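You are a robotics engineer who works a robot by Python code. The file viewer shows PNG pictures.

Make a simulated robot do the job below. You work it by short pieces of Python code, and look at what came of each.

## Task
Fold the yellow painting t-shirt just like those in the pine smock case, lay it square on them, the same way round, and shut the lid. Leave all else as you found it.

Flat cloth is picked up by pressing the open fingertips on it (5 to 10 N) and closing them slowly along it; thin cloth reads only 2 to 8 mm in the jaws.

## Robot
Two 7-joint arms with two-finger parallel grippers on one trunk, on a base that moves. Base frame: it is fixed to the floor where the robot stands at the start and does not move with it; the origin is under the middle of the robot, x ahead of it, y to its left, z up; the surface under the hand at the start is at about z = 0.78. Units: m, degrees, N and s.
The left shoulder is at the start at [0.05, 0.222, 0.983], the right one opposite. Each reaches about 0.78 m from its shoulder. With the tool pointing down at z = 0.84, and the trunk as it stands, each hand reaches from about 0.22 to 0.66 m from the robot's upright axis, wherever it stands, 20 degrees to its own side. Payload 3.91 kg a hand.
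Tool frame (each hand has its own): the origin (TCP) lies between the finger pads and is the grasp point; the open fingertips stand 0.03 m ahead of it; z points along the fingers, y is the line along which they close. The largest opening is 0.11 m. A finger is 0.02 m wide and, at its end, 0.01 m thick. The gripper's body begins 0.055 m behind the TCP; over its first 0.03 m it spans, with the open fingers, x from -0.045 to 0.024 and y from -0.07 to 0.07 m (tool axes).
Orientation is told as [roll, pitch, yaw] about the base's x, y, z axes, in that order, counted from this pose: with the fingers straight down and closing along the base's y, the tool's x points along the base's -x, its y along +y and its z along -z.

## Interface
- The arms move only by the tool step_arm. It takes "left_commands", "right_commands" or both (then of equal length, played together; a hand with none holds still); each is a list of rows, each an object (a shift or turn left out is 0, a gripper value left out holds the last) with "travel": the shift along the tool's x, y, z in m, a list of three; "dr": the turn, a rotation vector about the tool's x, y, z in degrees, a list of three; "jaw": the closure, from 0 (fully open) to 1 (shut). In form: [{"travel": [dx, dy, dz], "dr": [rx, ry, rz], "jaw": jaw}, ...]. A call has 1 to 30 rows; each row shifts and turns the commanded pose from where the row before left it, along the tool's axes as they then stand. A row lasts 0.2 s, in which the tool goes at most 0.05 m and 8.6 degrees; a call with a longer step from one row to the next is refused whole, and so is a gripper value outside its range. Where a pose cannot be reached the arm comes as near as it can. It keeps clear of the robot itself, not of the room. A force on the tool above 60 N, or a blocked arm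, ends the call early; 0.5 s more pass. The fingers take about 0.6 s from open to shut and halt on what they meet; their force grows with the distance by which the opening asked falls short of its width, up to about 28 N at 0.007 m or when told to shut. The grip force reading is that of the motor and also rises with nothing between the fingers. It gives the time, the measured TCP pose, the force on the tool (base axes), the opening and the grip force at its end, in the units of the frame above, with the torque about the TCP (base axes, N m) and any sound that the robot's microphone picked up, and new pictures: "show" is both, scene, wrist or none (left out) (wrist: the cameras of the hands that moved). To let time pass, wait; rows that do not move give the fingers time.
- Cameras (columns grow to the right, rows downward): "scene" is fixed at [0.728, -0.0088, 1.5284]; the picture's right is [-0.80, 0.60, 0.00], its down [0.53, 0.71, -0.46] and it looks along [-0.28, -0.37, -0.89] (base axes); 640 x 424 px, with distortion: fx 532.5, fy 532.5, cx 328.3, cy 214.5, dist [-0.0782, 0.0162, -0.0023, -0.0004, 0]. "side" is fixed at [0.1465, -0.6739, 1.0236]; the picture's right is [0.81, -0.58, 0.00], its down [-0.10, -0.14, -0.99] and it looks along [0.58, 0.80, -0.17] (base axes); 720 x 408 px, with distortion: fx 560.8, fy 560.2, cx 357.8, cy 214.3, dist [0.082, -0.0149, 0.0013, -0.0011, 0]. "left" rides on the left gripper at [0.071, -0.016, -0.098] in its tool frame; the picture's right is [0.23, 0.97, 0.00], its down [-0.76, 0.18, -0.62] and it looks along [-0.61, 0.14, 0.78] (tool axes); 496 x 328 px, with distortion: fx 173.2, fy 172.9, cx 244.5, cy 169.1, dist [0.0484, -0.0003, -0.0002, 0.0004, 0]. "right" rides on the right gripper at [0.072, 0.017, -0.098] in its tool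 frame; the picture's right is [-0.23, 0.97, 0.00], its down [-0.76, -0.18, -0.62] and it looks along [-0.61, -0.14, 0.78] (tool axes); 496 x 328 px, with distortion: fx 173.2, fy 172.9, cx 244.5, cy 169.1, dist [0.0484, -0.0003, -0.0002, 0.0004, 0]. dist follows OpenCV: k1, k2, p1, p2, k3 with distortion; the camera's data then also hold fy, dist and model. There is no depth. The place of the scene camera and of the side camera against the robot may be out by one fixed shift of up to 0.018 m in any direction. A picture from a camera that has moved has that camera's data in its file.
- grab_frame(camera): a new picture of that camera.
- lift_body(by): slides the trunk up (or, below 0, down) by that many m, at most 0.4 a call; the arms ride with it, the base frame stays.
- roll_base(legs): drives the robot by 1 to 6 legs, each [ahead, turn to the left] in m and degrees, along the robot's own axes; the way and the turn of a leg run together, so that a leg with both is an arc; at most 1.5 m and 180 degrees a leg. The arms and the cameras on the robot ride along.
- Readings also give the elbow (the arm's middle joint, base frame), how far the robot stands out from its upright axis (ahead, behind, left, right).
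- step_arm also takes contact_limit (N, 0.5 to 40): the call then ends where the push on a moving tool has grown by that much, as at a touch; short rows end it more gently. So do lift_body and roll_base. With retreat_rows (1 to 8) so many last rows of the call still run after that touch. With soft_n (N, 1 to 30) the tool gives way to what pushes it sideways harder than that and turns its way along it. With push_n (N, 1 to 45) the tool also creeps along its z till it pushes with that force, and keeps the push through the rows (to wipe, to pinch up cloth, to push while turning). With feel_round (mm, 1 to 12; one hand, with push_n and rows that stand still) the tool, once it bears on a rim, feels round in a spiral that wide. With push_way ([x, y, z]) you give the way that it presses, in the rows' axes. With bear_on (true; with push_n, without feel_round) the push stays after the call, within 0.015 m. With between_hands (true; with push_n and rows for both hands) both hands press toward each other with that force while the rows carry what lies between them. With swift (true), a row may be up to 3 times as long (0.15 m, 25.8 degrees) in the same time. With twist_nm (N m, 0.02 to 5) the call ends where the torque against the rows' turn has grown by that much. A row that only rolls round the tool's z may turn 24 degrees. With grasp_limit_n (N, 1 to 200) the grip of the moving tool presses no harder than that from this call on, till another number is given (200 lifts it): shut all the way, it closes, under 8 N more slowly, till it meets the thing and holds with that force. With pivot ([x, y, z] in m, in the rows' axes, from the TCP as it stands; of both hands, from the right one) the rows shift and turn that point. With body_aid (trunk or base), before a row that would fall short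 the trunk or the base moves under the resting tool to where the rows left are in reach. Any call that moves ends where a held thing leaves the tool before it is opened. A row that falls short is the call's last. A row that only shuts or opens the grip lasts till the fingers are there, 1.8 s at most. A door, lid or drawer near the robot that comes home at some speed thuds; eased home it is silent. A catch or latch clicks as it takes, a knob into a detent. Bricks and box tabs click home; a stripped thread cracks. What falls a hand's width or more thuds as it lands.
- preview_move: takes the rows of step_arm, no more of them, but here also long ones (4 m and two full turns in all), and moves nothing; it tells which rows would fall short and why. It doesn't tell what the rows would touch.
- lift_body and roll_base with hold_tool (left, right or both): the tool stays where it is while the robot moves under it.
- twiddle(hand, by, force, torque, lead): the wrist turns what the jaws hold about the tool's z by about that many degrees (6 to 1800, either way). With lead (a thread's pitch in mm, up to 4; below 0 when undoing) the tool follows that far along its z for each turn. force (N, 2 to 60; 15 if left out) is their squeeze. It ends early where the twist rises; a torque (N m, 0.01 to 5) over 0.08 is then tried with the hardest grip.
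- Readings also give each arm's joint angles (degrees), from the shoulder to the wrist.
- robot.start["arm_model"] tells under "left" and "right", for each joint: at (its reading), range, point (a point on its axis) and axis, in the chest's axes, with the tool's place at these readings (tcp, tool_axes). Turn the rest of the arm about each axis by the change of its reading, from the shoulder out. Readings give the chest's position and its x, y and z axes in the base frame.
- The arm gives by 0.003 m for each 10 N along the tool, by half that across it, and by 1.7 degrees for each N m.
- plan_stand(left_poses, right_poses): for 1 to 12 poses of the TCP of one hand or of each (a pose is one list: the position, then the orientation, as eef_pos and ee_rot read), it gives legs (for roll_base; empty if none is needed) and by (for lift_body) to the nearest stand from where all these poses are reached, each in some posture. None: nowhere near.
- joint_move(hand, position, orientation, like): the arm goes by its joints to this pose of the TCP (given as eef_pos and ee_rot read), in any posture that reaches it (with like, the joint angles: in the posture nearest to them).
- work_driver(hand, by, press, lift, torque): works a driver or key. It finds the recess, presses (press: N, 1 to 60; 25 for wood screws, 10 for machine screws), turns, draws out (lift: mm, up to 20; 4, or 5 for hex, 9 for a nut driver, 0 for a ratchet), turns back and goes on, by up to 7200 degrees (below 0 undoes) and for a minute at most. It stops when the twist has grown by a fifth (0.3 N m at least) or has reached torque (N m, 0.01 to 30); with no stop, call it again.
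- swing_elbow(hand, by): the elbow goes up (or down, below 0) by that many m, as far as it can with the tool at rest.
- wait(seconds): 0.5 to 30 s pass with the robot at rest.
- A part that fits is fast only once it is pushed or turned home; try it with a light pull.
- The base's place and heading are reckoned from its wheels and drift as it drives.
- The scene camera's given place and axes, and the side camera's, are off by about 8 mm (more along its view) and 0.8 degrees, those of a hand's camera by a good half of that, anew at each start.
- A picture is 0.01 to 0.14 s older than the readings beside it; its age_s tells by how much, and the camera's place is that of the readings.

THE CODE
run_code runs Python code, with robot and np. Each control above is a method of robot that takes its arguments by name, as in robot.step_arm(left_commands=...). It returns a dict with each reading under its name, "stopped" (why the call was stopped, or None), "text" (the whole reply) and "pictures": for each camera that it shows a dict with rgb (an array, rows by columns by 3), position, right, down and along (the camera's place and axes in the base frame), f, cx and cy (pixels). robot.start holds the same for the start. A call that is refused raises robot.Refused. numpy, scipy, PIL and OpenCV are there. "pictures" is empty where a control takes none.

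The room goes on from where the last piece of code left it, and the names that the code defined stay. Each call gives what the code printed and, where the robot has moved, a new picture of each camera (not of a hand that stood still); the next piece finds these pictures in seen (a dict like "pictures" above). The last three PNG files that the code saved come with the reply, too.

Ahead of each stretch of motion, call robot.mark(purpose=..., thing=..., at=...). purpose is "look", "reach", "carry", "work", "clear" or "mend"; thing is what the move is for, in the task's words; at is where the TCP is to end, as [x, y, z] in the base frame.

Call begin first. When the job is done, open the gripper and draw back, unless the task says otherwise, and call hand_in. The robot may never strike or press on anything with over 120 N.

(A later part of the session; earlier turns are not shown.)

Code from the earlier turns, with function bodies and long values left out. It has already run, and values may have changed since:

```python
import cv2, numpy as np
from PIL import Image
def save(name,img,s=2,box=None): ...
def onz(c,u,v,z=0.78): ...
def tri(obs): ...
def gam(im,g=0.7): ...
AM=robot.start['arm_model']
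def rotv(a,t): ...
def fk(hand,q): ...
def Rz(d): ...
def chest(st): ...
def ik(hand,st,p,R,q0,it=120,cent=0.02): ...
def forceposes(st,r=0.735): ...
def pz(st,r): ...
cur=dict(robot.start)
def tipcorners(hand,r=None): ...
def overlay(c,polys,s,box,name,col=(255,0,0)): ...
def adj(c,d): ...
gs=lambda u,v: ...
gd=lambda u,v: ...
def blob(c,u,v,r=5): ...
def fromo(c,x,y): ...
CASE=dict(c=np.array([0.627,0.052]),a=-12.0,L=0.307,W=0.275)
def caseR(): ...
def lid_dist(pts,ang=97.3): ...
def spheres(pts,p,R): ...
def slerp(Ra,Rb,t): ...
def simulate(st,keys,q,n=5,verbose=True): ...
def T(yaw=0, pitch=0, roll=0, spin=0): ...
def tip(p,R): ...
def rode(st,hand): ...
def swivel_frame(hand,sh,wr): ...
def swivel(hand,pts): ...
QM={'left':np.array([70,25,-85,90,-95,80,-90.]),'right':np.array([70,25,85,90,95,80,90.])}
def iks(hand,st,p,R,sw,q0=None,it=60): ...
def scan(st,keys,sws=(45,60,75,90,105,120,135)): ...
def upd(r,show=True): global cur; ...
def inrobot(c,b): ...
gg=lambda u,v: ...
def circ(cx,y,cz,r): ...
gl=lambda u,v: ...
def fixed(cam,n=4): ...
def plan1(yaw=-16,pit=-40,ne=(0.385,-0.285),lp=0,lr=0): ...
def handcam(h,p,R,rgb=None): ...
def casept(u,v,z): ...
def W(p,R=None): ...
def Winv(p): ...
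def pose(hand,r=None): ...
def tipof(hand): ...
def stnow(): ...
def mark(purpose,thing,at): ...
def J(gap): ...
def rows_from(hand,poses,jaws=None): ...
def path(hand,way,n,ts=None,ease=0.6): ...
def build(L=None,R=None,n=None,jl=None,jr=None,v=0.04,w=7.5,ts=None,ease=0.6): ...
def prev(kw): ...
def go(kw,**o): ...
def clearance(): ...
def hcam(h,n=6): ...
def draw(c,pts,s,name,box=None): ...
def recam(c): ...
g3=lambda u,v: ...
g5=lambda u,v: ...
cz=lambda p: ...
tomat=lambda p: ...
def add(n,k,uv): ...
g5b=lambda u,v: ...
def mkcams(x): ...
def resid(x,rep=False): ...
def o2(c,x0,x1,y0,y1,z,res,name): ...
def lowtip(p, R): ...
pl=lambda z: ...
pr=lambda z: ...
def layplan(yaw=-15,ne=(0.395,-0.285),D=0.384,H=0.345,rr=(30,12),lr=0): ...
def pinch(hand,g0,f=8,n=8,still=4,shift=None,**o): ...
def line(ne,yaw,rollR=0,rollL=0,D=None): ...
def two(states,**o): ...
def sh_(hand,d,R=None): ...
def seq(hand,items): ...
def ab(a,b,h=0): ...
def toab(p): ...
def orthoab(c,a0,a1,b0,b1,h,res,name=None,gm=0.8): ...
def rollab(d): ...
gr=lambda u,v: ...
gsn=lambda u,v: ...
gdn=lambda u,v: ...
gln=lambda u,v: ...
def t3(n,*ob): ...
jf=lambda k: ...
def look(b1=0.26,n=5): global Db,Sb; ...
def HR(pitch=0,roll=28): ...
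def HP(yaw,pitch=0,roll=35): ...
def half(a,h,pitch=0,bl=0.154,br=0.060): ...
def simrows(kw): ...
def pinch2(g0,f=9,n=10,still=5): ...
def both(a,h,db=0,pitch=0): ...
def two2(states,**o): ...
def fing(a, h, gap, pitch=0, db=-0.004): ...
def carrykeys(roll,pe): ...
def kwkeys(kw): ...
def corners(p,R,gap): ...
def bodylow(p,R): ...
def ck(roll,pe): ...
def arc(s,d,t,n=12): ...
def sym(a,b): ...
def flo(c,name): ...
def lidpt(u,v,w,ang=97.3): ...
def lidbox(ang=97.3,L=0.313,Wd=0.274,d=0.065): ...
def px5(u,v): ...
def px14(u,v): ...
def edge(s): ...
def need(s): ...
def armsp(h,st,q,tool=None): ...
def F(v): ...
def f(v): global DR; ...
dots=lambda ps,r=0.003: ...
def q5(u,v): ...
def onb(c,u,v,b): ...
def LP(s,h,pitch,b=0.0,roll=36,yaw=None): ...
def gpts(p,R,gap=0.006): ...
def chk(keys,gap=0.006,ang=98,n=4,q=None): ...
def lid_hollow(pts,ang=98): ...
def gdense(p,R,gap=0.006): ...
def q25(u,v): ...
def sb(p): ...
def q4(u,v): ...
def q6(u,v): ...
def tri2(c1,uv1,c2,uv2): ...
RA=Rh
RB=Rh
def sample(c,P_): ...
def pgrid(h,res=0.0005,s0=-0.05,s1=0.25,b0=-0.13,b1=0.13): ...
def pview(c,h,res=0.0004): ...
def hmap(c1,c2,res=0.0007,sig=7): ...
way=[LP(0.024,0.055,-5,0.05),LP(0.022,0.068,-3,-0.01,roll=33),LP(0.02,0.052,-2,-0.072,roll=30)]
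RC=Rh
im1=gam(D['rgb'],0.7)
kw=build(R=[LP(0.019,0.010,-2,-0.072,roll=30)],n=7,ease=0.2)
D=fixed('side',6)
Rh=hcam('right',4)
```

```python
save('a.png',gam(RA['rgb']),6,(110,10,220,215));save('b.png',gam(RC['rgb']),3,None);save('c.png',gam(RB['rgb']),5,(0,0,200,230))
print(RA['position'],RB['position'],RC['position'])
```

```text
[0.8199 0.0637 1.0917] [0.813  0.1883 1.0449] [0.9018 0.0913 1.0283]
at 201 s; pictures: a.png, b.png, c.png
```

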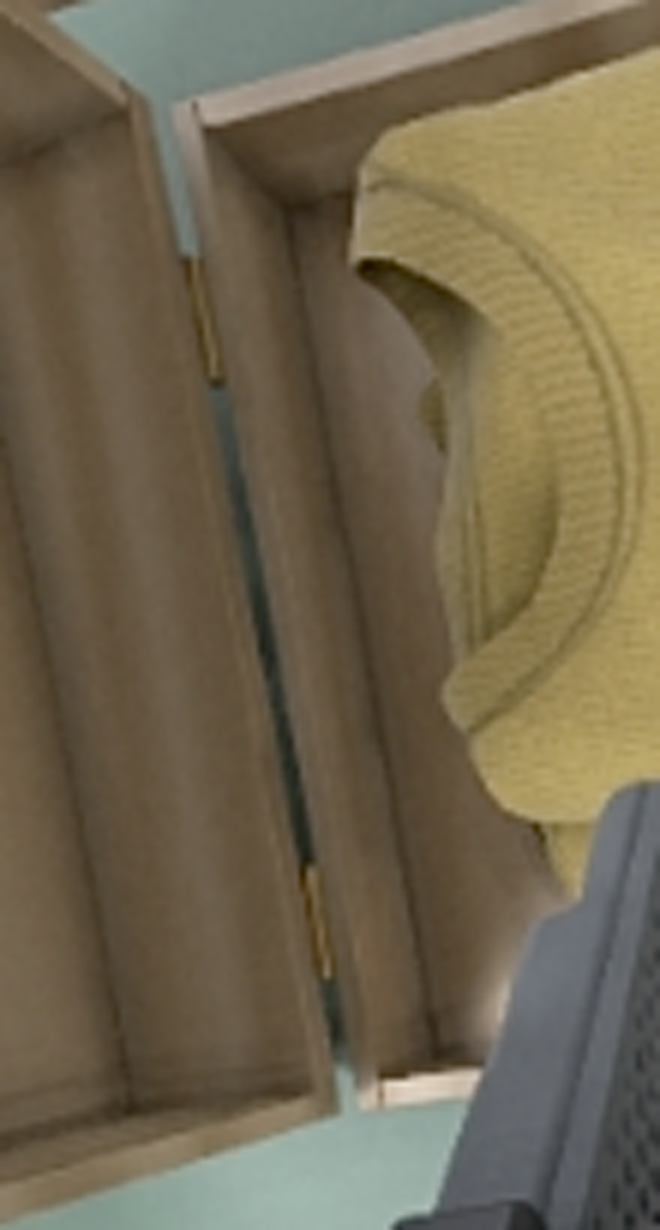

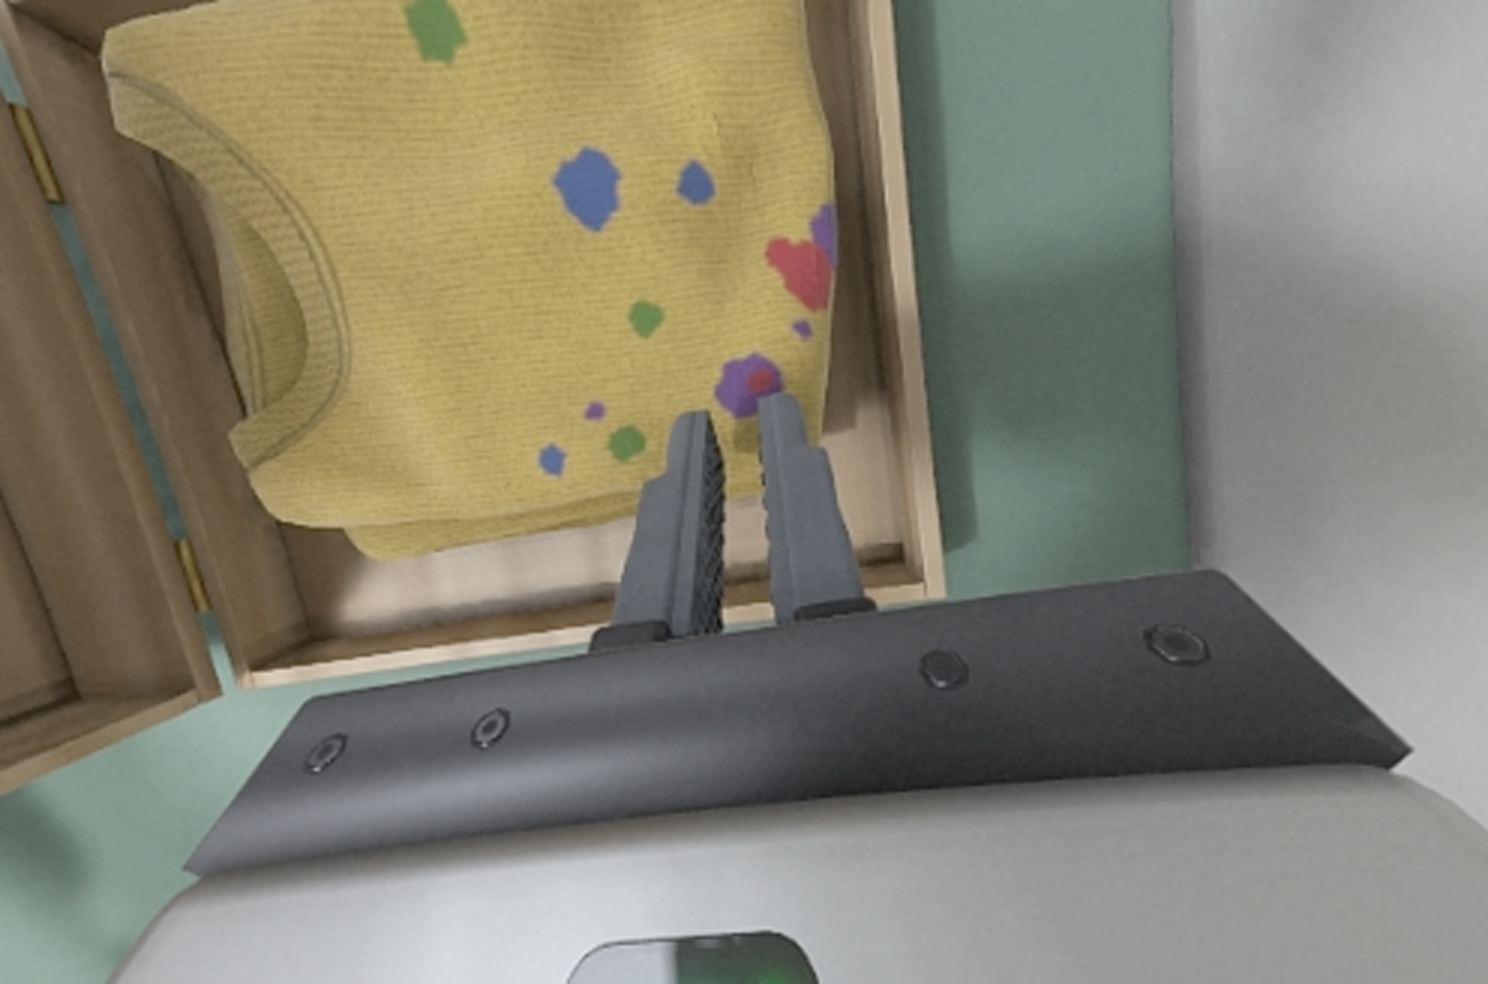

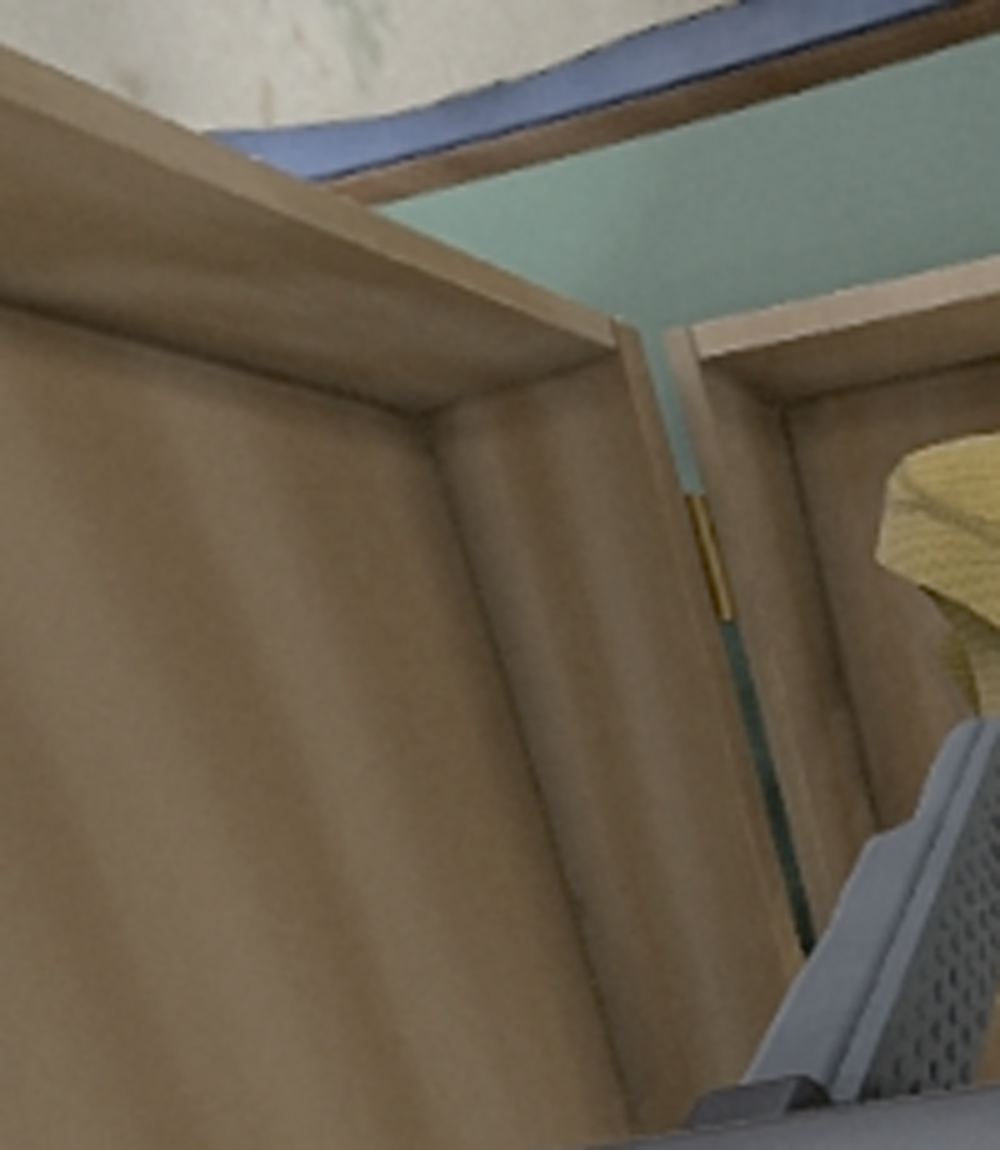

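```python
A6=lambda u,v:(RA,110+(u+.5)/6-.5,10+(v+.5)/6-.5);A4=lambda u,v:(RA,100+(u+.5)/4-.5,(v+.5)/4-.5)
C3=lambda u,v:(RC,(u+.5)/3-.5,(v+.5)/3-.5);B5=lambda u,v:(RB,(u+.5)/5-.5,(v+.5)/5-.5)
D5=lambda u,v:(D,*px5(u,v))
O_={'Lt':[A6(192,258),C3(20,104),B5(696,493)],'Lb':[A6(218,383),C3(57,203),B5(727,620)],'Rt':[A6(310,868),C3(184,541)],'Rb':[A6(329,978),C3(202,610)],
'NL':[A6(174,104),B5(664,329)],'NR':[A6(362,1107),C3(238,686)],'lidNR':[A6(335,1113),C3(222,694)],'FR':[A4(1081,680),C3(945,597)]}
for k,o_ in O_.items():
    p,e=tri(o_);print(k,p,np.round(e,4),' at z=.82:',[np.round(onz(c,u,v,0.82)[:2],4) for c,u,v in o_])
for k,uv in (('NR',(344,251)),('FR',(500.5,235.7))):
    p,e=tri(O_[k]+[(D,*uv)]);print(k,'with side',p,np.round(e,4))
save('a.png',gam(D['rgb']),6,(290,200,520,290))
```

```text
Lt [0.6738 0.2933 0.8155] [0.0003 0.0004 0.0001]  at z=.82: [array([0.6762, 0.2892]), array([0.6786, 0.2895]), array([0.6764, 0.2911])]
Lb [0.6681 0.2606 0.8165] [0.0005 0.0002 0.0004]  at z=.82: [array([0.6706, 0.2577]), array([0.6717, 0.2577]), array([0.67  , 0.2598])]
Rt [0.6454 0.1279 0.8178] [0.0003 0.0003]  at z=.82: [array([0.6467, 0.1277]), array([0.6482, 0.1272])]
Rb [0.641  0.097  0.8204] [0.0003 0.0003]  at z=.82: [array([0.6409, 0.0968]), array([0.6404, 0.0973])]
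NL [0.6826 0.3324 0.8126] [0.0003 0.0003]  at z=.82: [array([0.6866, 0.3251]), array([0.6864, 0.328 ])]
NR [0.6349 0.0596 0.8168] [0.0005 0.0005]  at z=.82: [array([0.6372, 0.0591]), array([0.6388, 0.0605])]
lidNR [0.6275 0.0595 0.8181] [0.0004 0.0004]  at z=.82: [array([0.6288, 0.06  ]), array([0.6302, 0.0594])]
FR [0.9448 0.0004 0.8136] [0.0002 0.0002]  at z=.82: [array([0.9418, 0.002 ]), array([0.9437, 0.0029])]
NR with side [0.6363 0.0599 0.8189] [0.0009 0.0007 0.0009]
FR with side [0.9424 0.0028 0.8193] [0.001  0.0014 0.0015]
at 201 s; pictures: a.png
```

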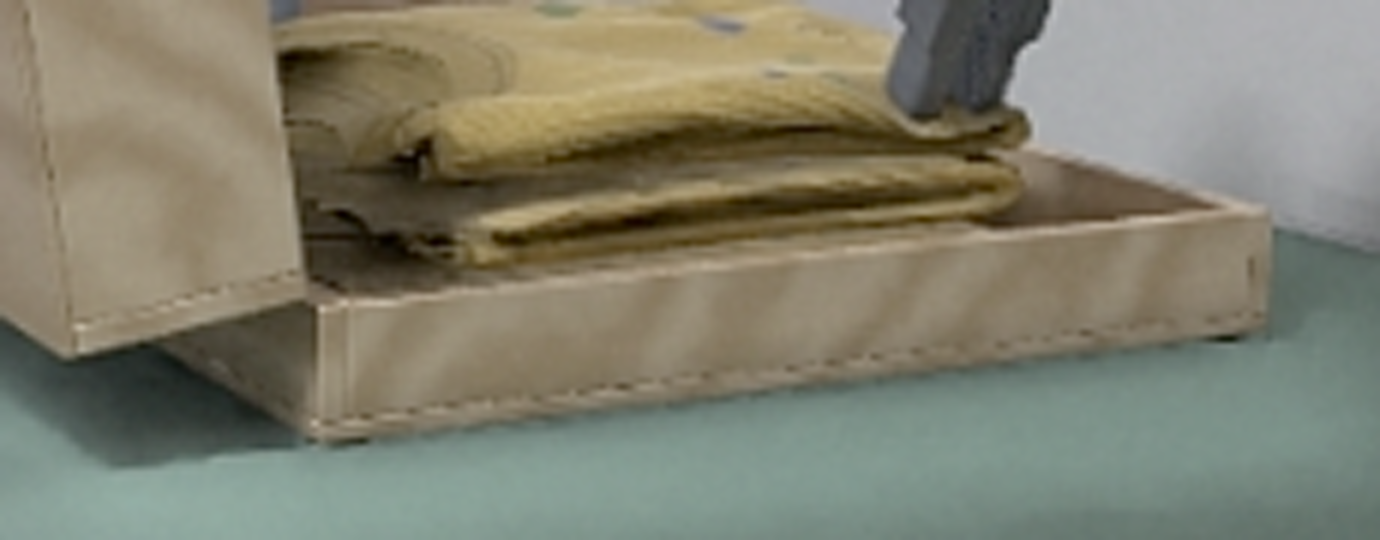

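```python
CASE['c']=np.array([0.633,0.0607]);CASE['a']=-10.4
def lidax(th):
    t=np.radians(th);C=caseR();return C@np.array([np.cos(t),0,np.sin(t)]),C[:,1],C@np.array([-np.sin(t),0,np.cos(t)])
HG=np.r_[CASE['c'],0.8195]
def fork(th,tau,s,gap,r=0.21,lam=0,dw=0):
    eu,ev,ew=lidax(th);t=np.radians(tau)
    z=np.cos(t)*ev-np.sin(t)*ew;y=np.sin(t)*ev+np.cos(t)*ew
    T1=HG+r*eu+s*z+dw*ew;c=T1+gap/2*y
    x=eu;Y=np.cross(z,x);R=np.stack([x,Y,z],1)
    l=np.radians(lam);R=np.stack([np.cos(l)*x-np.sin(l)*z,Y,np.cos(l)*z+np.sin(l)*x],1)
    return (c-0.03*R[:,2],R)
def gapfor(tau,s,slack=0.005): t=np.radians(tau);return min(0.11,(0.069+slack+s*np.sin(t))/np.cos(t))
for lam in (0,15,-20):
    print('lam',lam);scan(stnow(),[('pre',dict(right=fork(98,0,-0.035,0.10,lam=lam,dw=-0.015))),('in',dict(right=fork(98,0,0.025,0.10,lam=lam,dw=-0.015)))])
scan(stnow(),[(str(th),dict(right=fork(th,tau,0.02,gapfor(tau,0.02)))) for th,tau in ((80,8),(60,18),(40,28),(20,37),(6,40))])
```

```text
lam 0
pre     | R -100/ 3 -69/ 3  -4/ 3  -4/ 3  -4/ 3  -4/ 3  -4/ 3 d0.197
in      | R -13/-1  -5/-1  -5/-1  -5/-1  -5/-1  -5/-1  -5/-1 d0.194
lam 15
pre     | R  -6/ 3 -64/ 3   2/ 3  -1/ 3   2/ 3   2/ 3   2/ 3 d0.232
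in      | R -29/-1 -31/-1   2/-1   0/-1   2/-1   2/-1   2/-1 d0.231
lam -20
pre     | R -93/ 3 -75/ 3 -11/ 3 -11/ 3 -11/ 3 -11/ 3 -11/ 3 d0.165
in      | R -15/-1 -107/-1 -88/-1 -10/-1 -10/-1 -10/-1 -10/-1 d0.166
80      | R -13/ 1  -8/ 1  -7/ 1   0/ 1   0/ 1   0/ 1   0/ 1 d0.221
60      | R -22/ 3 -23/ 3 -20/ 3 -16/ 3   9/ 3   9/ 3   9/ 3 d0.262
40      | R -32/ 7 -23/ 7  -1/ 7  22/ 7  22/ 7  22/ 7  22/ 7 d0.320
20      | R -18/13  -3/13  24/13  40/13  40/13  40/13  40/13 d0.393
6       | R  -9/16   9/16  35/16  56/16  56/16  55/16  44/16 d0.449
at 201 s; pictures: none, as the robot has not moved
```

```python
def plan(r,lam0,tau0=0):
    K=[('now',pose('right')),('lift',LP(0.022,0.055,-2,-0.078,roll=32))]
    pre=fork(98,tau0,-0.04,0.105,r,lam0,dw=-0.018)
    R1=K[1][1][1]
    K+=[('w2',tip(np.array([0.80,0.005,0.945]),slerp(R1,pre[1],0.38))),('w3',tip(np.array([0.67,-0.005,0.985]),slerp(R1,pre[1],0.78))),('pre',pre),('in',fork(98,tau0,0.028,0.09,r,lam0,dw=-0.012))]
    for th,tau,lam in ((85,3,lam0*0.95),(70,10,lam0*0.8),(50,21,lam0*0.5),(30,32,lam0*0.2),(15,38,0),(6,40,0)):
        K.append((str(th),fork(th,tau,0.024-0.006*tau/40,gapfor(tau,0.024-0.006*tau/40),r,lam)))
    return K
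for r_,lam0,tau0 in ((0.20,28,0),(0.19,24,-6)):
    print(r_,lam0,tau0);q=chk(plan(r_,lam0,tau0),gap=0.10)
```

```text
0.2 28 0
now    hand-lid 0.186 arm-lid 0.173 err 0.000 mar  47 [  87   45 -100   63  -66   55  -48] el [ 0.65 -0.19  1.09] wr [ 0.87 -0.01  1.04] sw 81
lift   hand-lid 0.187 arm-lid 0.174 err 0.000 mar  47 [ 91  48 -99  67 -65  58 -46] el [ 0.64 -0.21  1.11] wr [ 0.86 -0.03  1.08] sw 83
w2     hand-lid 0.133 arm-lid 0.192 err 0.000 mar  47 [ 74  83 -85  97 -30  41 -82] el [ 0.53 -0.35  1.09] wr [ 0.76 -0.19  1.04] sw 84
w3     hand-lid 0.059 arm-lid 0.188 err 0.000 mar  20 [  63   98 -100  118   32   53 -152] el [ 0.47 -0.39  1.11] wr [ 0.64 -0.22  0.95] sw 65
pre    hand-lid 0.041 arm-lid 0.141 err 0.024 mar   1 [ 100  102 -146  133   34   58 -171] el [ 0.44 -0.39  1.08] wr [ 0.55 -0.18  0.93] sw 68
in     hand-lid 0.026 arm-lid 0.073 err 0.068 mar   1 [ 107   93 -146  134   43   51 -171] el [ 0.49 -0.38  1.09] wr [ 0.58 -0.14  0.95] sw 72
85     hand-lid 0.000 arm-lid 0.074 err 0.063 mar   1 [ 105   88 -146  132   58   53 -171] el [ 0.51 -0.37  1.1 ] wr [ 0.58 -0.13  0.95] sw 69
70     hand-lid 0.000 arm-lid 0.077 err 0.042 mar   1 [ 108   87 -146  132   77   46 -171] el [ 0.52 -0.36  1.1 ] wr [ 0.59 -0.13  0.96] sw 70
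50     hand-lid 0.011 arm-lid 0.077 err 0.000 mar   1 [  -8   38    8  132   60  -33 -156] el [ 0.43 -0.28  0.87] wr [ 0.61 -0.1   1.  ] sw 138
30     hand-lid 0.033 arm-lid 0.088 err 0.000 mar  14 [  11   43    1  119   63  -57 -137] el [ 0.5  -0.27  0.9 ] wr [ 0.69 -0.09  1.04] sw 137
15     hand-lid 0.091 arm-lid 0.123 err 0.000 mar  29 [  24   43   -7  101   73  -69 -137] el [ 0.54 -0.24  0.91] wr [ 0.76 -0.09  1.03] sw 137
6      hand-lid 0.141 arm-lid 0.160 err 0.000 mar  35 [  28   41  -10   91   76  -73 -137] el [ 0.56 -0.23  0.92] wr [ 0.79 -0.09  1.01] sw 139
0.19 24 -6
now    hand-lid 0.186 arm-lid 0.173 err 0.000 mar  47 [  87   45 -100   63  -66   55  -48] el [ 0.65 -0.19  1.09] wr [ 0.87 -0.01  1.04] sw 81
lift   hand-lid 0.187 arm-lid 0.174 err 0.000 mar  47 [ 91  48 -99  67 -65  58 -46] el [ 0.64 -0.21  1.11] wr [ 0.86 -0.03  1.08] sw 83
w2     hand-lid 0.133 arm-lid 0.191 err 0.000 mar  49 [ 76  82 -86  95 -32  45 -80] el [ 0.54 -0.35  1.09] wr [ 0.77 -0.19  1.05] sw 85
w3     hand-lid 0.064 arm-lid 0.193 err 0.000 mar  28 [  64   98  -97  116   24   52 -142] el [ 0.47 -0.39  1.11] wr [ 0.66 -0.22  0.96] sw 68
pre    hand-lid 0.046 arm-lid 0.150 err 0.000 mar   1 [  86   95 -135  129   35   61 -171] el [ 0.47 -0.39  1.09] wr [ 0.57 -0.18  0.92] sw 63
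in     hand-lid 0.023 arm-lid 0.082 err 0.041 mar   1 [ 104   87 -146  131   42   52 -171] el [ 0.51 -0.37  1.1 ] wr [ 0.59 -0.13  0.94] sw 68
85     hand-lid 0.000 arm-lid 0.081 err 0.041 mar   1 [ 105   89 -146  132   57   49 -171] el [ 0.5  -0.37  1.1 ] wr [ 0.58 -0.14  0.95] sw 69
70     hand-lid 0.000 arm-lid 0.080 err 0.037 mar   1 [ 109   88 -146  132   76   42 -171] el [ 0.51 -0.37  1.1 ] wr [ 0.59 -0.13  0.96] sw 71
50     hand-lid 0.007 arm-lid 0.080 err 0.000 mar   1 [  -9   40    8  133   61  -32 -155] el [ 0.43 -0.29  0.88] wr [ 0.61 -0.1   1.  ] sw 135
30     hand-lid 0.027 arm-lid 0.086 err 0.000 mar  14 [   9   44    1  120   63  -55 -136] el [ 0.5  -0.27  0.9 ] wr [ 0.68 -0.09  1.03] sw 136
15     hand-lid 0.083 arm-lid 0.116 err 0.000 mar  28 [  23   44   -8  103   73  -67 -135] el [ 0.54 -0.25  0.92] wr [ 0.75 -0.09  1.03] sw 136
6      hand-lid 0.131 arm-lid 0.150 err 0.000 mar  37 [  27   42  -10   94   76  -71 -135] el [ 0.55 -0.24  0.92] wr [ 0.78 -0.09  1.01] sw 137
at 201 s; pictures: none, as the robot has not moved
```

```python
def flipx(P_): return (P_[0],P_[1]@np.diag([-1,-1,1.]))
def table(st,poses,sws=(60,80,100,120,140,160)):
    for nm,P_ in poses:
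        s='%-5s'%nm;q0=None
        for sw in sws:
            best=None
            for q0 in (QM['right'],[60,60,-60,110,0,40,-90],[10,40,0,120,60,-40,-130],[40,60,-40,120,-60,40,0]):
                q,e,m,pts=iks('right',st,*P_,sw,q0=q0)
                if e<0.002 and (best is None or m>best[1]): best=(q,m)
            s+=' | '+('%3d '%best[1]+str(np.round(best[0][4:]).astype(int).tolist()).replace(' ','') if best else '--').ljust(20)
        print(s,'d%.2f'%np.linalg.norm(P_[0]-0.19*P_[1][:,2]-pts[1]))
s2=stnow()
for back,lam0 in ((0,20),(0.07,0),(0.07,-20)):
    st=(s2[0]-back*np.cos(np.radians(s2[2])),s2[1]-back*np.sin(np.radians(s2[2])),s2[2],s2[3])
    P_=[(str(th),fork(th,tau,0.02,gapfor(tau,0.02),0.2,lam0*(th-6)/92)) for th,tau in ((98,0),(70,12),(40,28),(6,40))]
    print('back',back,'lam',lam0);table(st,P_)
```

```text
back 0 lam 20
98    | -12 [64,56,160]      |  -2 [48,40,174]      |   6 [18,30,-158]     |   6 [-22,30,-119]    |   6 [-50,42,-93]     |   6 [-66,58,-80]     d0.25
70    |   6 [-84,-48,-4]     |   6 [-89,-30,-6]     |   6 [-100,-11,-2]    |   6 [-76,9,-32]      |   6 [-90,28,-24]     |   6 [-95,46,-26]     d0.25
40    | -22 [-46,-23,7]      |  17 [-3,-14,-48]     |  17 [44,-21,-105]    |  17 [-123,36,50]     |  17 [-121,51,36]     |  17 [-124,66,25]     d0.30
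6     |   8 [-20,23,9]       |  46 [-56,32,34]      |  53 [-77,45,43]      |  53 [-92,59,45]      |  41 [-105,73,43]     |  28 [-118,87,37]     d0.44
back 0.07 lam 0
98    |   6 [84,34,166]      |  -5 [67,16,177]      |   7 [-33,8,-89]      |   7 [103,-25,130]    |   7 [-88,43,-46]     |   7 [-94,62,-46]     d0.25
70    | -19 [96,29,-166]     |  18 [-90,-11,11]     |  18 [-87,7,0]        |  18 [-95,25,-1]      |  18 [-100,43,-5]     |  18 [-106,61,-10]    d0.30
40    |  -2 [94,8,-128]      |  36 [-94,8,50]       |  36 [-99,24,43]      |  36 [-105,40,36]     |  36 [-112,56,29]     |  36 [-120,71,21]     d0.38
6     |  18 [-15,32,7]       |  47 [-46,38,24]      |  67 [-69,47,33]      |  56 [-87,59,36]      |  44 [-103,70,35]     |  33 [-118,81,31]     d0.50
back 0.07 lam -20
98    |   2 [-66,-11,-27]    |   2 [64,-10,-164]    |   2 [-103,28,-3]     |   2 [-103,47,-10]    |   2 [-106,65,-16]    |   2 [-110,83,-22]    d0.23
70    | -20 [64,14,-127]     |  14 [-46,9,-25]      |  21 [-81,25,2]       |  21 [-92,43,4]       |  21 [-100,61,2]      |  21 [-107,78,-2]     d0.32
40    |  -1 [-164,-10,132]   |  35 [-59,17,17]      |  41 [-83,32,29]      |  41 [-95,48,29]      |  41 [-106,64,26]     |  36 [-116,78,20]     d0.40
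6     |  18 [-15,32,7]       |  47 [-46,38,24]      |  67 [-69,47,33]      |  56 [-87,59,36]      |  44 [-103,70,35]     |  33 [-118,81,31]     d0.50
at 201 s; pictures: none, as the robot has not moved
```

```python
def chk2(st,keys,q,gap=0.1,n=4):
    q=np.array(q,float);pv=None
    for nm,(p,R),ang in keys:
        w=[9,9,0,999]
        for t in (np.linspace(0,1,n+1)[1:] if pv else [1]):
            pp,RR=(p,R) if pv is None else (pv[0]+(p-pv[0])*t,slerp(pv[1],R,t));an=ang if pv is None else pv[2]+(ang-pv[2])*t
            q,e,ea,pts=ik('right',st,pp,RR,q);sp=spheres(pts,pp,RR)[:15];rg=np.array(AM['right']['range'])
            w=[min(w[0],lid_dist(gdense(pp,RR,gap)[:432],an).min()),min(w[1],(lid_dist(sp[:,:3],an)-sp[:,3]).min()),max(w[2],e+ea*0.003),min(w[3],np.minimum(q-rg[:,0],rg[:,1]-q).min())]
        pv=(p,R,ang);print('%-5s body-lid %.3f arm-lid %.3f err %.3f mar %3.0f'%(nm,*w),np.round(q).astype(int),'el',np.round(pts[3],2),'wr',np.round(pts[5],2),'sw %.0f'%swivel('right',pts))
    return q
back=0.12;hd=Rz(s2[2])[:,0];stb=(s2[0]-back*hd[0],s2[1]-back*hd[1],s2[2],s2[3])
up=LP(0.05,0.09,-2,-0.105,roll=36);q_up=ik('right',s2,*up,cur['right_joint angles'])[0]
def arcK(lam0,r_=0.21):
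    K=[]
    for th,tau,f in ((85,3,0.95),(70,10,0.8),(50,21,0.5),(30,32,0.2),(15,38,0),(6,40,0)):
        s_=0.024-0.006*tau/40;K.append((str(th),fork(th,tau,s_,gapfor(tau,s_),r_,lam0*f),th))
    return K
for lam0 in (-25,-35):
    pre=fork(98,0,-0.04,0.105,0.21,lam0,dw=-0.018);u2=(up[0]-back*hd,up[1])
    K=[('up',u2,98),('w',tip(np.array([0.66,-0.005,1.0]),slerp(up[1],pre[1],0.6)),98),('pre',pre,98),('in',fork(98,0,0.024,0.09,0.21,lam0,dw=-0.012),98)]+arcK(lam0)
    print(lam0);chk2(stb,K,q_up)
    ps=[up]+[(P_[0]+back*hd,P_[1]) for nm,P_,a in K[1:]]
    print(robot.preview_move(right_commands=rows_from('right',ps))['text'])
```

```text
-25
up    body-lid 0.095 arm-lid 0.150 err 0.000 mar  49 [ 95  59 -98  81 -65  57 -42] el [ 0.51 -0.31  1.12] wr [ 0.72 -0.11  1.1 ] sw 86
w     body-lid 0.091 arm-lid 0.147 err 0.000 mar  34 [ 97  82 -93 110 -62  45 -40] el [ 0.43 -0.4   1.11] wr [ 0.62 -0.18  1.13] sw 91
pre   body-lid 0.107 arm-lid 0.145 err 0.000 mar   9 [ 96  91 -94 135 -75  27 -24] el [ 0.39 -0.42  1.11] wr [ 0.51 -0.16  1.11] sw 91
in    body-lid 0.043 arm-lid 0.081 err 0.000 mar  10 [ 96  76 -95 130 -96  25   0] el [ 0.46 -0.38  1.12] wr [ 0.53 -0.1   1.11] sw 89
85    body-lid 0.042 arm-lid 0.080 err 0.000 mar  16 [ 94  74 -92 119 -69  27 -15] el [ 0.46 -0.37  1.11] wr [ 0.58 -0.11  1.12] sw 90
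70    body-lid 0.039 arm-lid 0.079 err 0.000 mar  28 [ 91  71 -90 107 -55  28 -16] el [ 0.47 -0.36  1.11] wr [ 0.63 -0.12  1.11] sw 90
50    body-lid 0.033 arm-lid 0.073 err 0.000 mar  41 [ 89  65 -92  93 -50  27  -4] el [ 0.49 -0.33  1.1 ] wr [ 0.68 -0.12  1.09] sw 88
30    body-lid 0.029 arm-lid 0.065 err 0.000 mar  48 [ 90  56 -99  77 -49  29  12] el [ 0.52 -0.29  1.1 ] wr [ 0.73 -0.1   1.06] sw 83
15    body-lid 0.026 arm-lid 0.061 err 0.000 mar  47 [  87   47 -100   61  -44   36   17] el [ 0.54 -0.25  1.09] wr [ 0.77 -0.09  1.03] sw 80
6     body-lid 0.025 arm-lid 0.059 err 0.000 mar  41 [ 83  39 -97  43 -38  48  14] el [ 0.54 -0.21  1.07] wr [ 0.8  -0.09  1.01] sw 81
every row is in reach
-35
up    body-lid 0.095 arm-lid 0.150 err 0.000 mar  49 [ 95  59 -98  81 -65  57 -42] el [ 0.51 -0.31  1.12] wr [ 0.72 -0.11  1.1 ] sw 86
w     body-lid 0.090 arm-lid 0.143 err 0.000 mar  34 [101  79 -94 110 -67  51 -33] el [ 0.44 -0.39  1.12] wr [ 0.62 -0.16  1.15] sw 92
pre   body-lid 0.096 arm-lid 0.130 err 0.000 mar  10 [103  86 -94 134 -82  40 -10] el [ 0.41 -0.41  1.12] wr [ 0.51 -0.14  1.15] sw 93
in    body-lid 0.032 arm-lid 0.066 err 0.000 mar  11 [103  71 -95 129 -94  38   4] el [ 0.47 -0.36  1.13] wr [ 0.53 -0.08  1.15] sw 90
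85    body-lid 0.031 arm-lid 0.066 err 0.000 mar  18 [100  70 -93 116 -72  39  -8] el [ 0.48 -0.36  1.13] wr [ 0.59 -0.09  1.15] sw 91
70    body-lid 0.031 arm-lid 0.068 err 0.000 mar  31 [ 95  67 -91 103 -58  38 -12] el [ 0.48 -0.35  1.12] wr [ 0.65 -0.11  1.14] sw 91
50    body-lid 0.029 arm-lid 0.069 err 0.000 mar  45 [ 90  63 -92  89 -49  34  -4] el [ 0.5  -0.33  1.11] wr [ 0.7  -0.11  1.1 ] sw 89
30    body-lid 0.028 arm-lid 0.065 err 0.000 mar  50 [ 89  55 -97  75 -48  33  10] el [ 0.52 -0.29  1.1 ] wr [ 0.74 -0.1   1.07] sw 84
15    body-lid 0.026 arm-lid 0.061 err 0.000 mar  48 [ 86  47 -99  61 -45  36  17] el [ 0.54 -0.25  1.09] wr [ 0.77 -0.09  1.03] sw 81
6     body-lid 0.025 arm-lid 0.059 err 0.000 mar  41 [ 82  39 -97  43 -39  48  14] el [ 0.54 -0.21  1.07] wr [ 0.8  -0.09  1.01] sw 81
every row is in reach
at 201 s; pictures: scene, side
```

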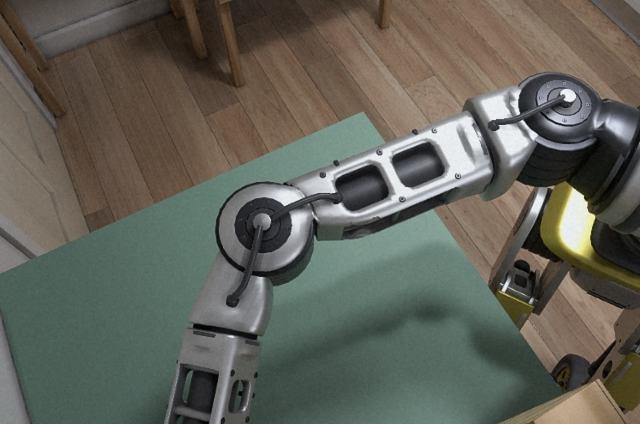

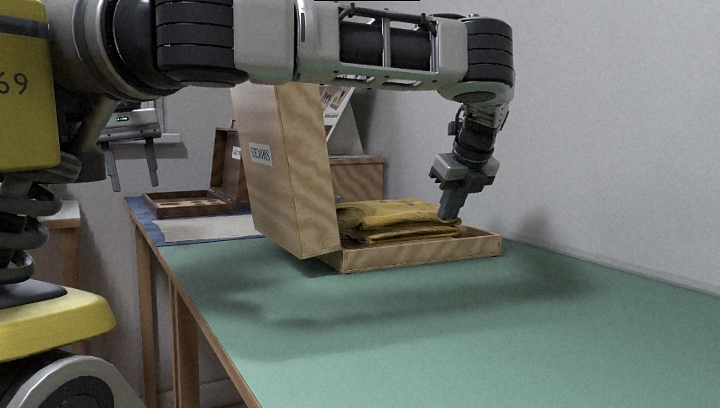

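```python
way=[LP(0.021,0.05,-2,-0.073,roll=31),LP(0.04,0.11,-2,-0.08,roll=37),LP(0.075,0.145,-1,-0.085,roll=44)]
kw=build(R=way,n=9,jr=lambda k:[J(0.012)]*3+[J(g_) for g_ in np.linspace(0.03,0.105,k-3)]);prev(kw)
mark('clear','yellow painting t-shirt',way[-1][0])
r=go(kw)
D=fixed('side',8);Rh=hcam('right',6);RD=Rh
save('a.png',gam(D['rgb'],0.7),8,(335,170,485,265));Image.fromarray(pview(Rh,0.024,0.0003)).save('b.png');save('c.png',gam(Rh['rgb']),4,(90,0,390,220))
```

```text
9 rows: every row is in reach
t 202.9 stopped None base [0.2004, 0.0802, 26.0] chest [0.198, 0.0801, 1.1083] out [0.62, 0.29, 0.55, 0.54]
  left [0.3704, 0.373, 0.9344] [-6.8, 7.9, 76.3] F [-2.6, -1.2, -1.8] gap 0.0496 gf 0.0 el [0.143, 0.6, 1.124] q [98, 68, -95, 141, -83, 79, -57]
  right [0.806, 0.0861, 1.0033] [1.7, 43.8, -96.6] F [0.0, 1.2, -1.2] gap 0.1056 gf 0.0 el [0.591, -0.257, 1.129] q [98, 62, -95, 88, -62, 55, -39]
  > right joints allow a turn about the tool's z of: [230.0, -130.0]
  > stops so far: 1
at 203 s; pictures: scene, right, side, a.png, b.png, c.png
```

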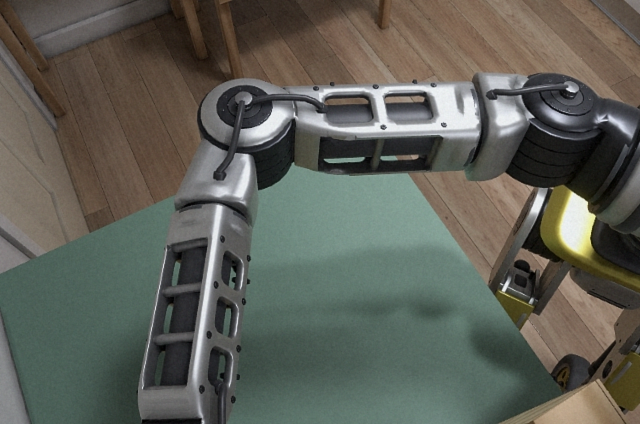

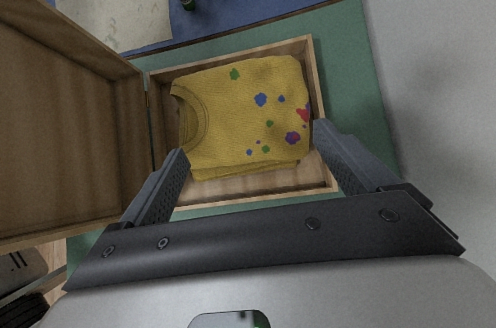

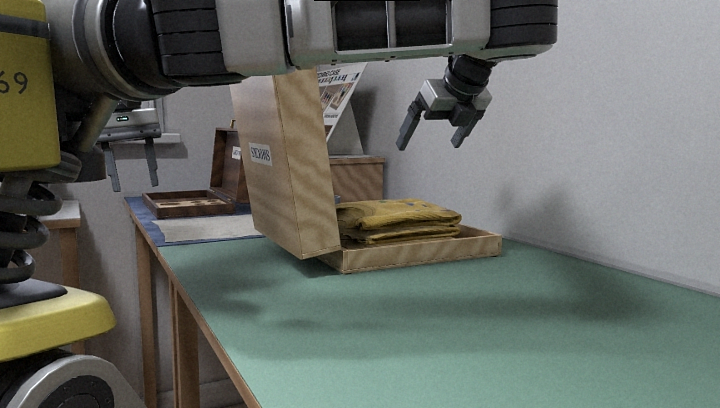

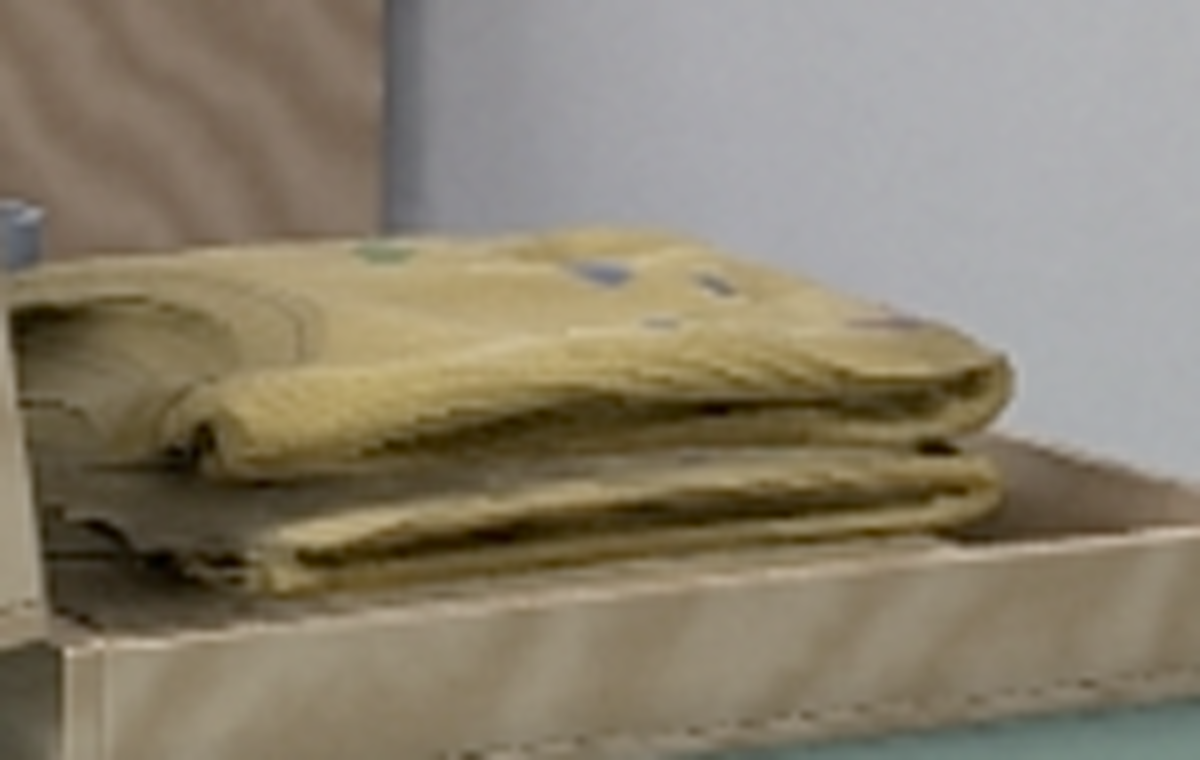

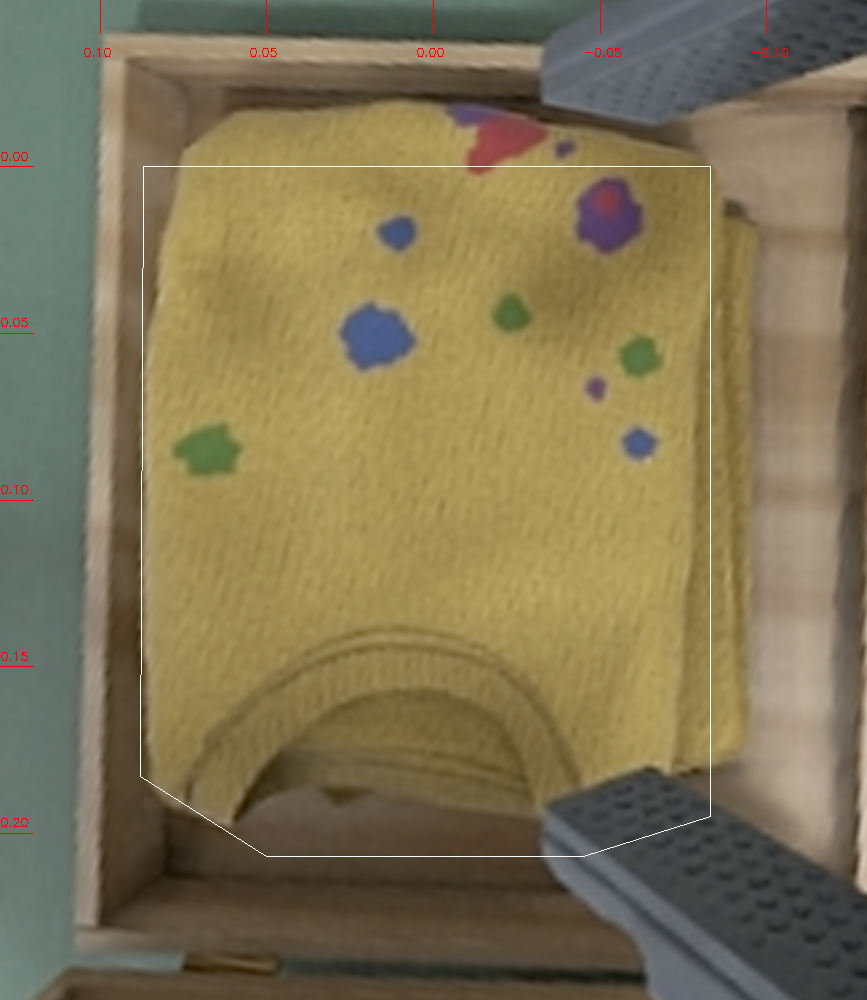

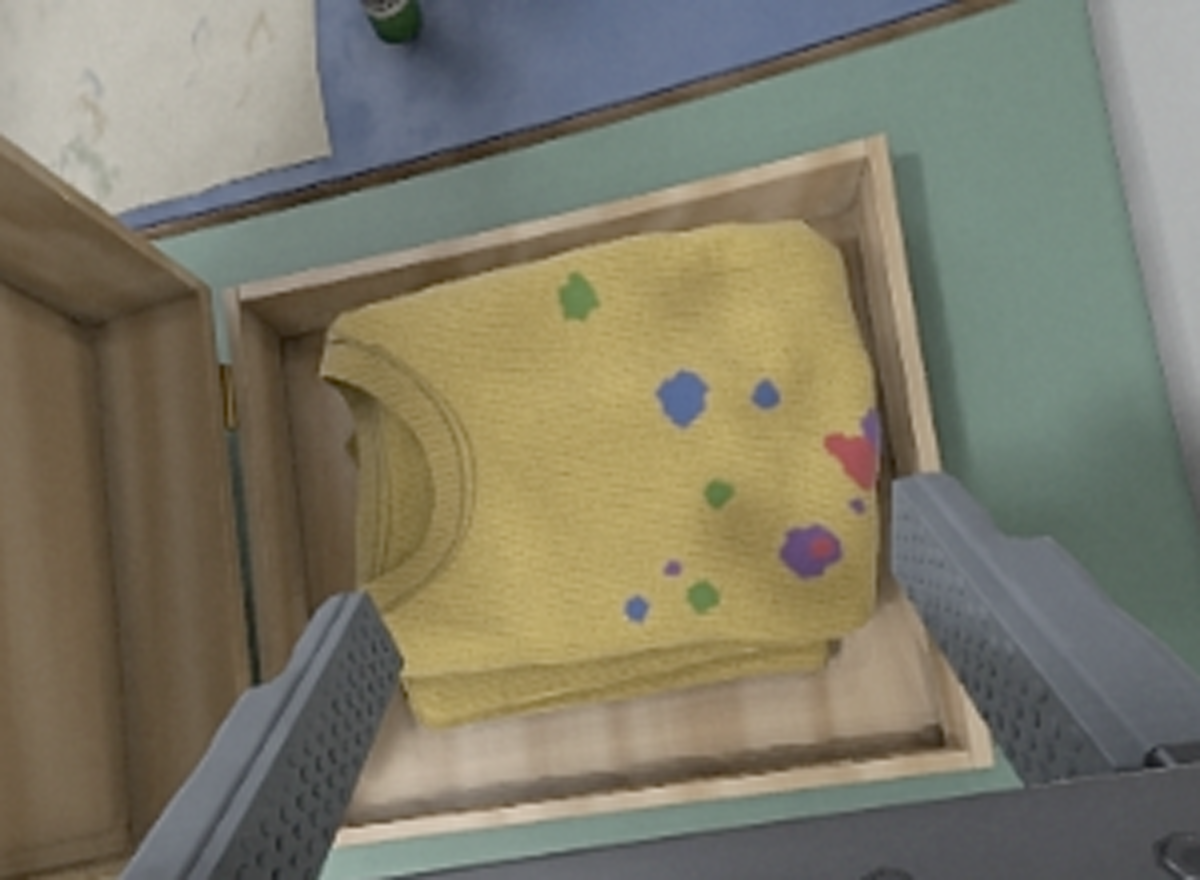

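```python
p0=pose('right')[0]
mark('reach','lid of the pine smock case',p0-back*hd)
r=upd(robot.roll_base(legs=[[-0.12,0]]));print(stnow());clearance()
D=fixed('side',6);Rh=hcam('right',6)
CASE['L']=0.316
def lidpt(u,v,w,ang=98): eu,ev,ew=lidax(ang);return HG+u*eu+v*ev+w*ew
def lidbox(ang=98,L=0.316,Wd=0.274,d=0.069):
    f=lambda *a: lidpt(*a,ang)
    return [[f(0.003,0,0),f(L,0,0),f(L,0,d),f(0.003,0,d)],[f(0.003,Wd,0),f(L,Wd,0),f(L,Wd,d),f(0.003,Wd,d)]]
box=[[casept(0.003,0,.82),casept(.316,0,.82),casept(.316,.274,.82),casept(0.003,.274,.82)]]
overlay(D,list(tipcorners('right'))+lidbox()+box,4,(210,20,520,290),'a.png');overlay(Rh,lidbox()+box,3,(0,0,496,300),'b.png')
```

```text
t 204.3 stopped None base [0.0936, 0.0284, 25.8] chest [0.0916, 0.0277, 1.1083] out [0.62, 0.29, 0.55, 0.54]
  left [0.2644, 0.3205, 0.9345] [-6.8, 7.9, 76.2] F [-2.3, -1.9, -1.7] gap 0.0496 gf 0.0 el [0.037, 0.547, 1.124] q [98, 68, -95, 141, -83, 79, -57]
  right [0.6997, 0.0334, 1.0035] [1.6, 43.8, -96.7] F [0.9, 0.3, -0.1] gap 0.1056 gf 0.0 el [0.485, -0.31, 1.129] q [98, 62, -95, 88, -62, 55, -39]
  > stops so far: 1
(np.float64(0.11581268019709151), np.float64(0.019141026764567533), np.float64(24.7483154379945), np.float64(0.12530000000000008))
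  left tip [0.2963 0.3039 0.905 ] swivel 88 lid 0.220
  right tip [0.7275 0.0341 0.9819] swivel 89 lid 0.096
  arms 0.334
at 204 s; pictures: scene, right, left, side, a.png, b.png
```

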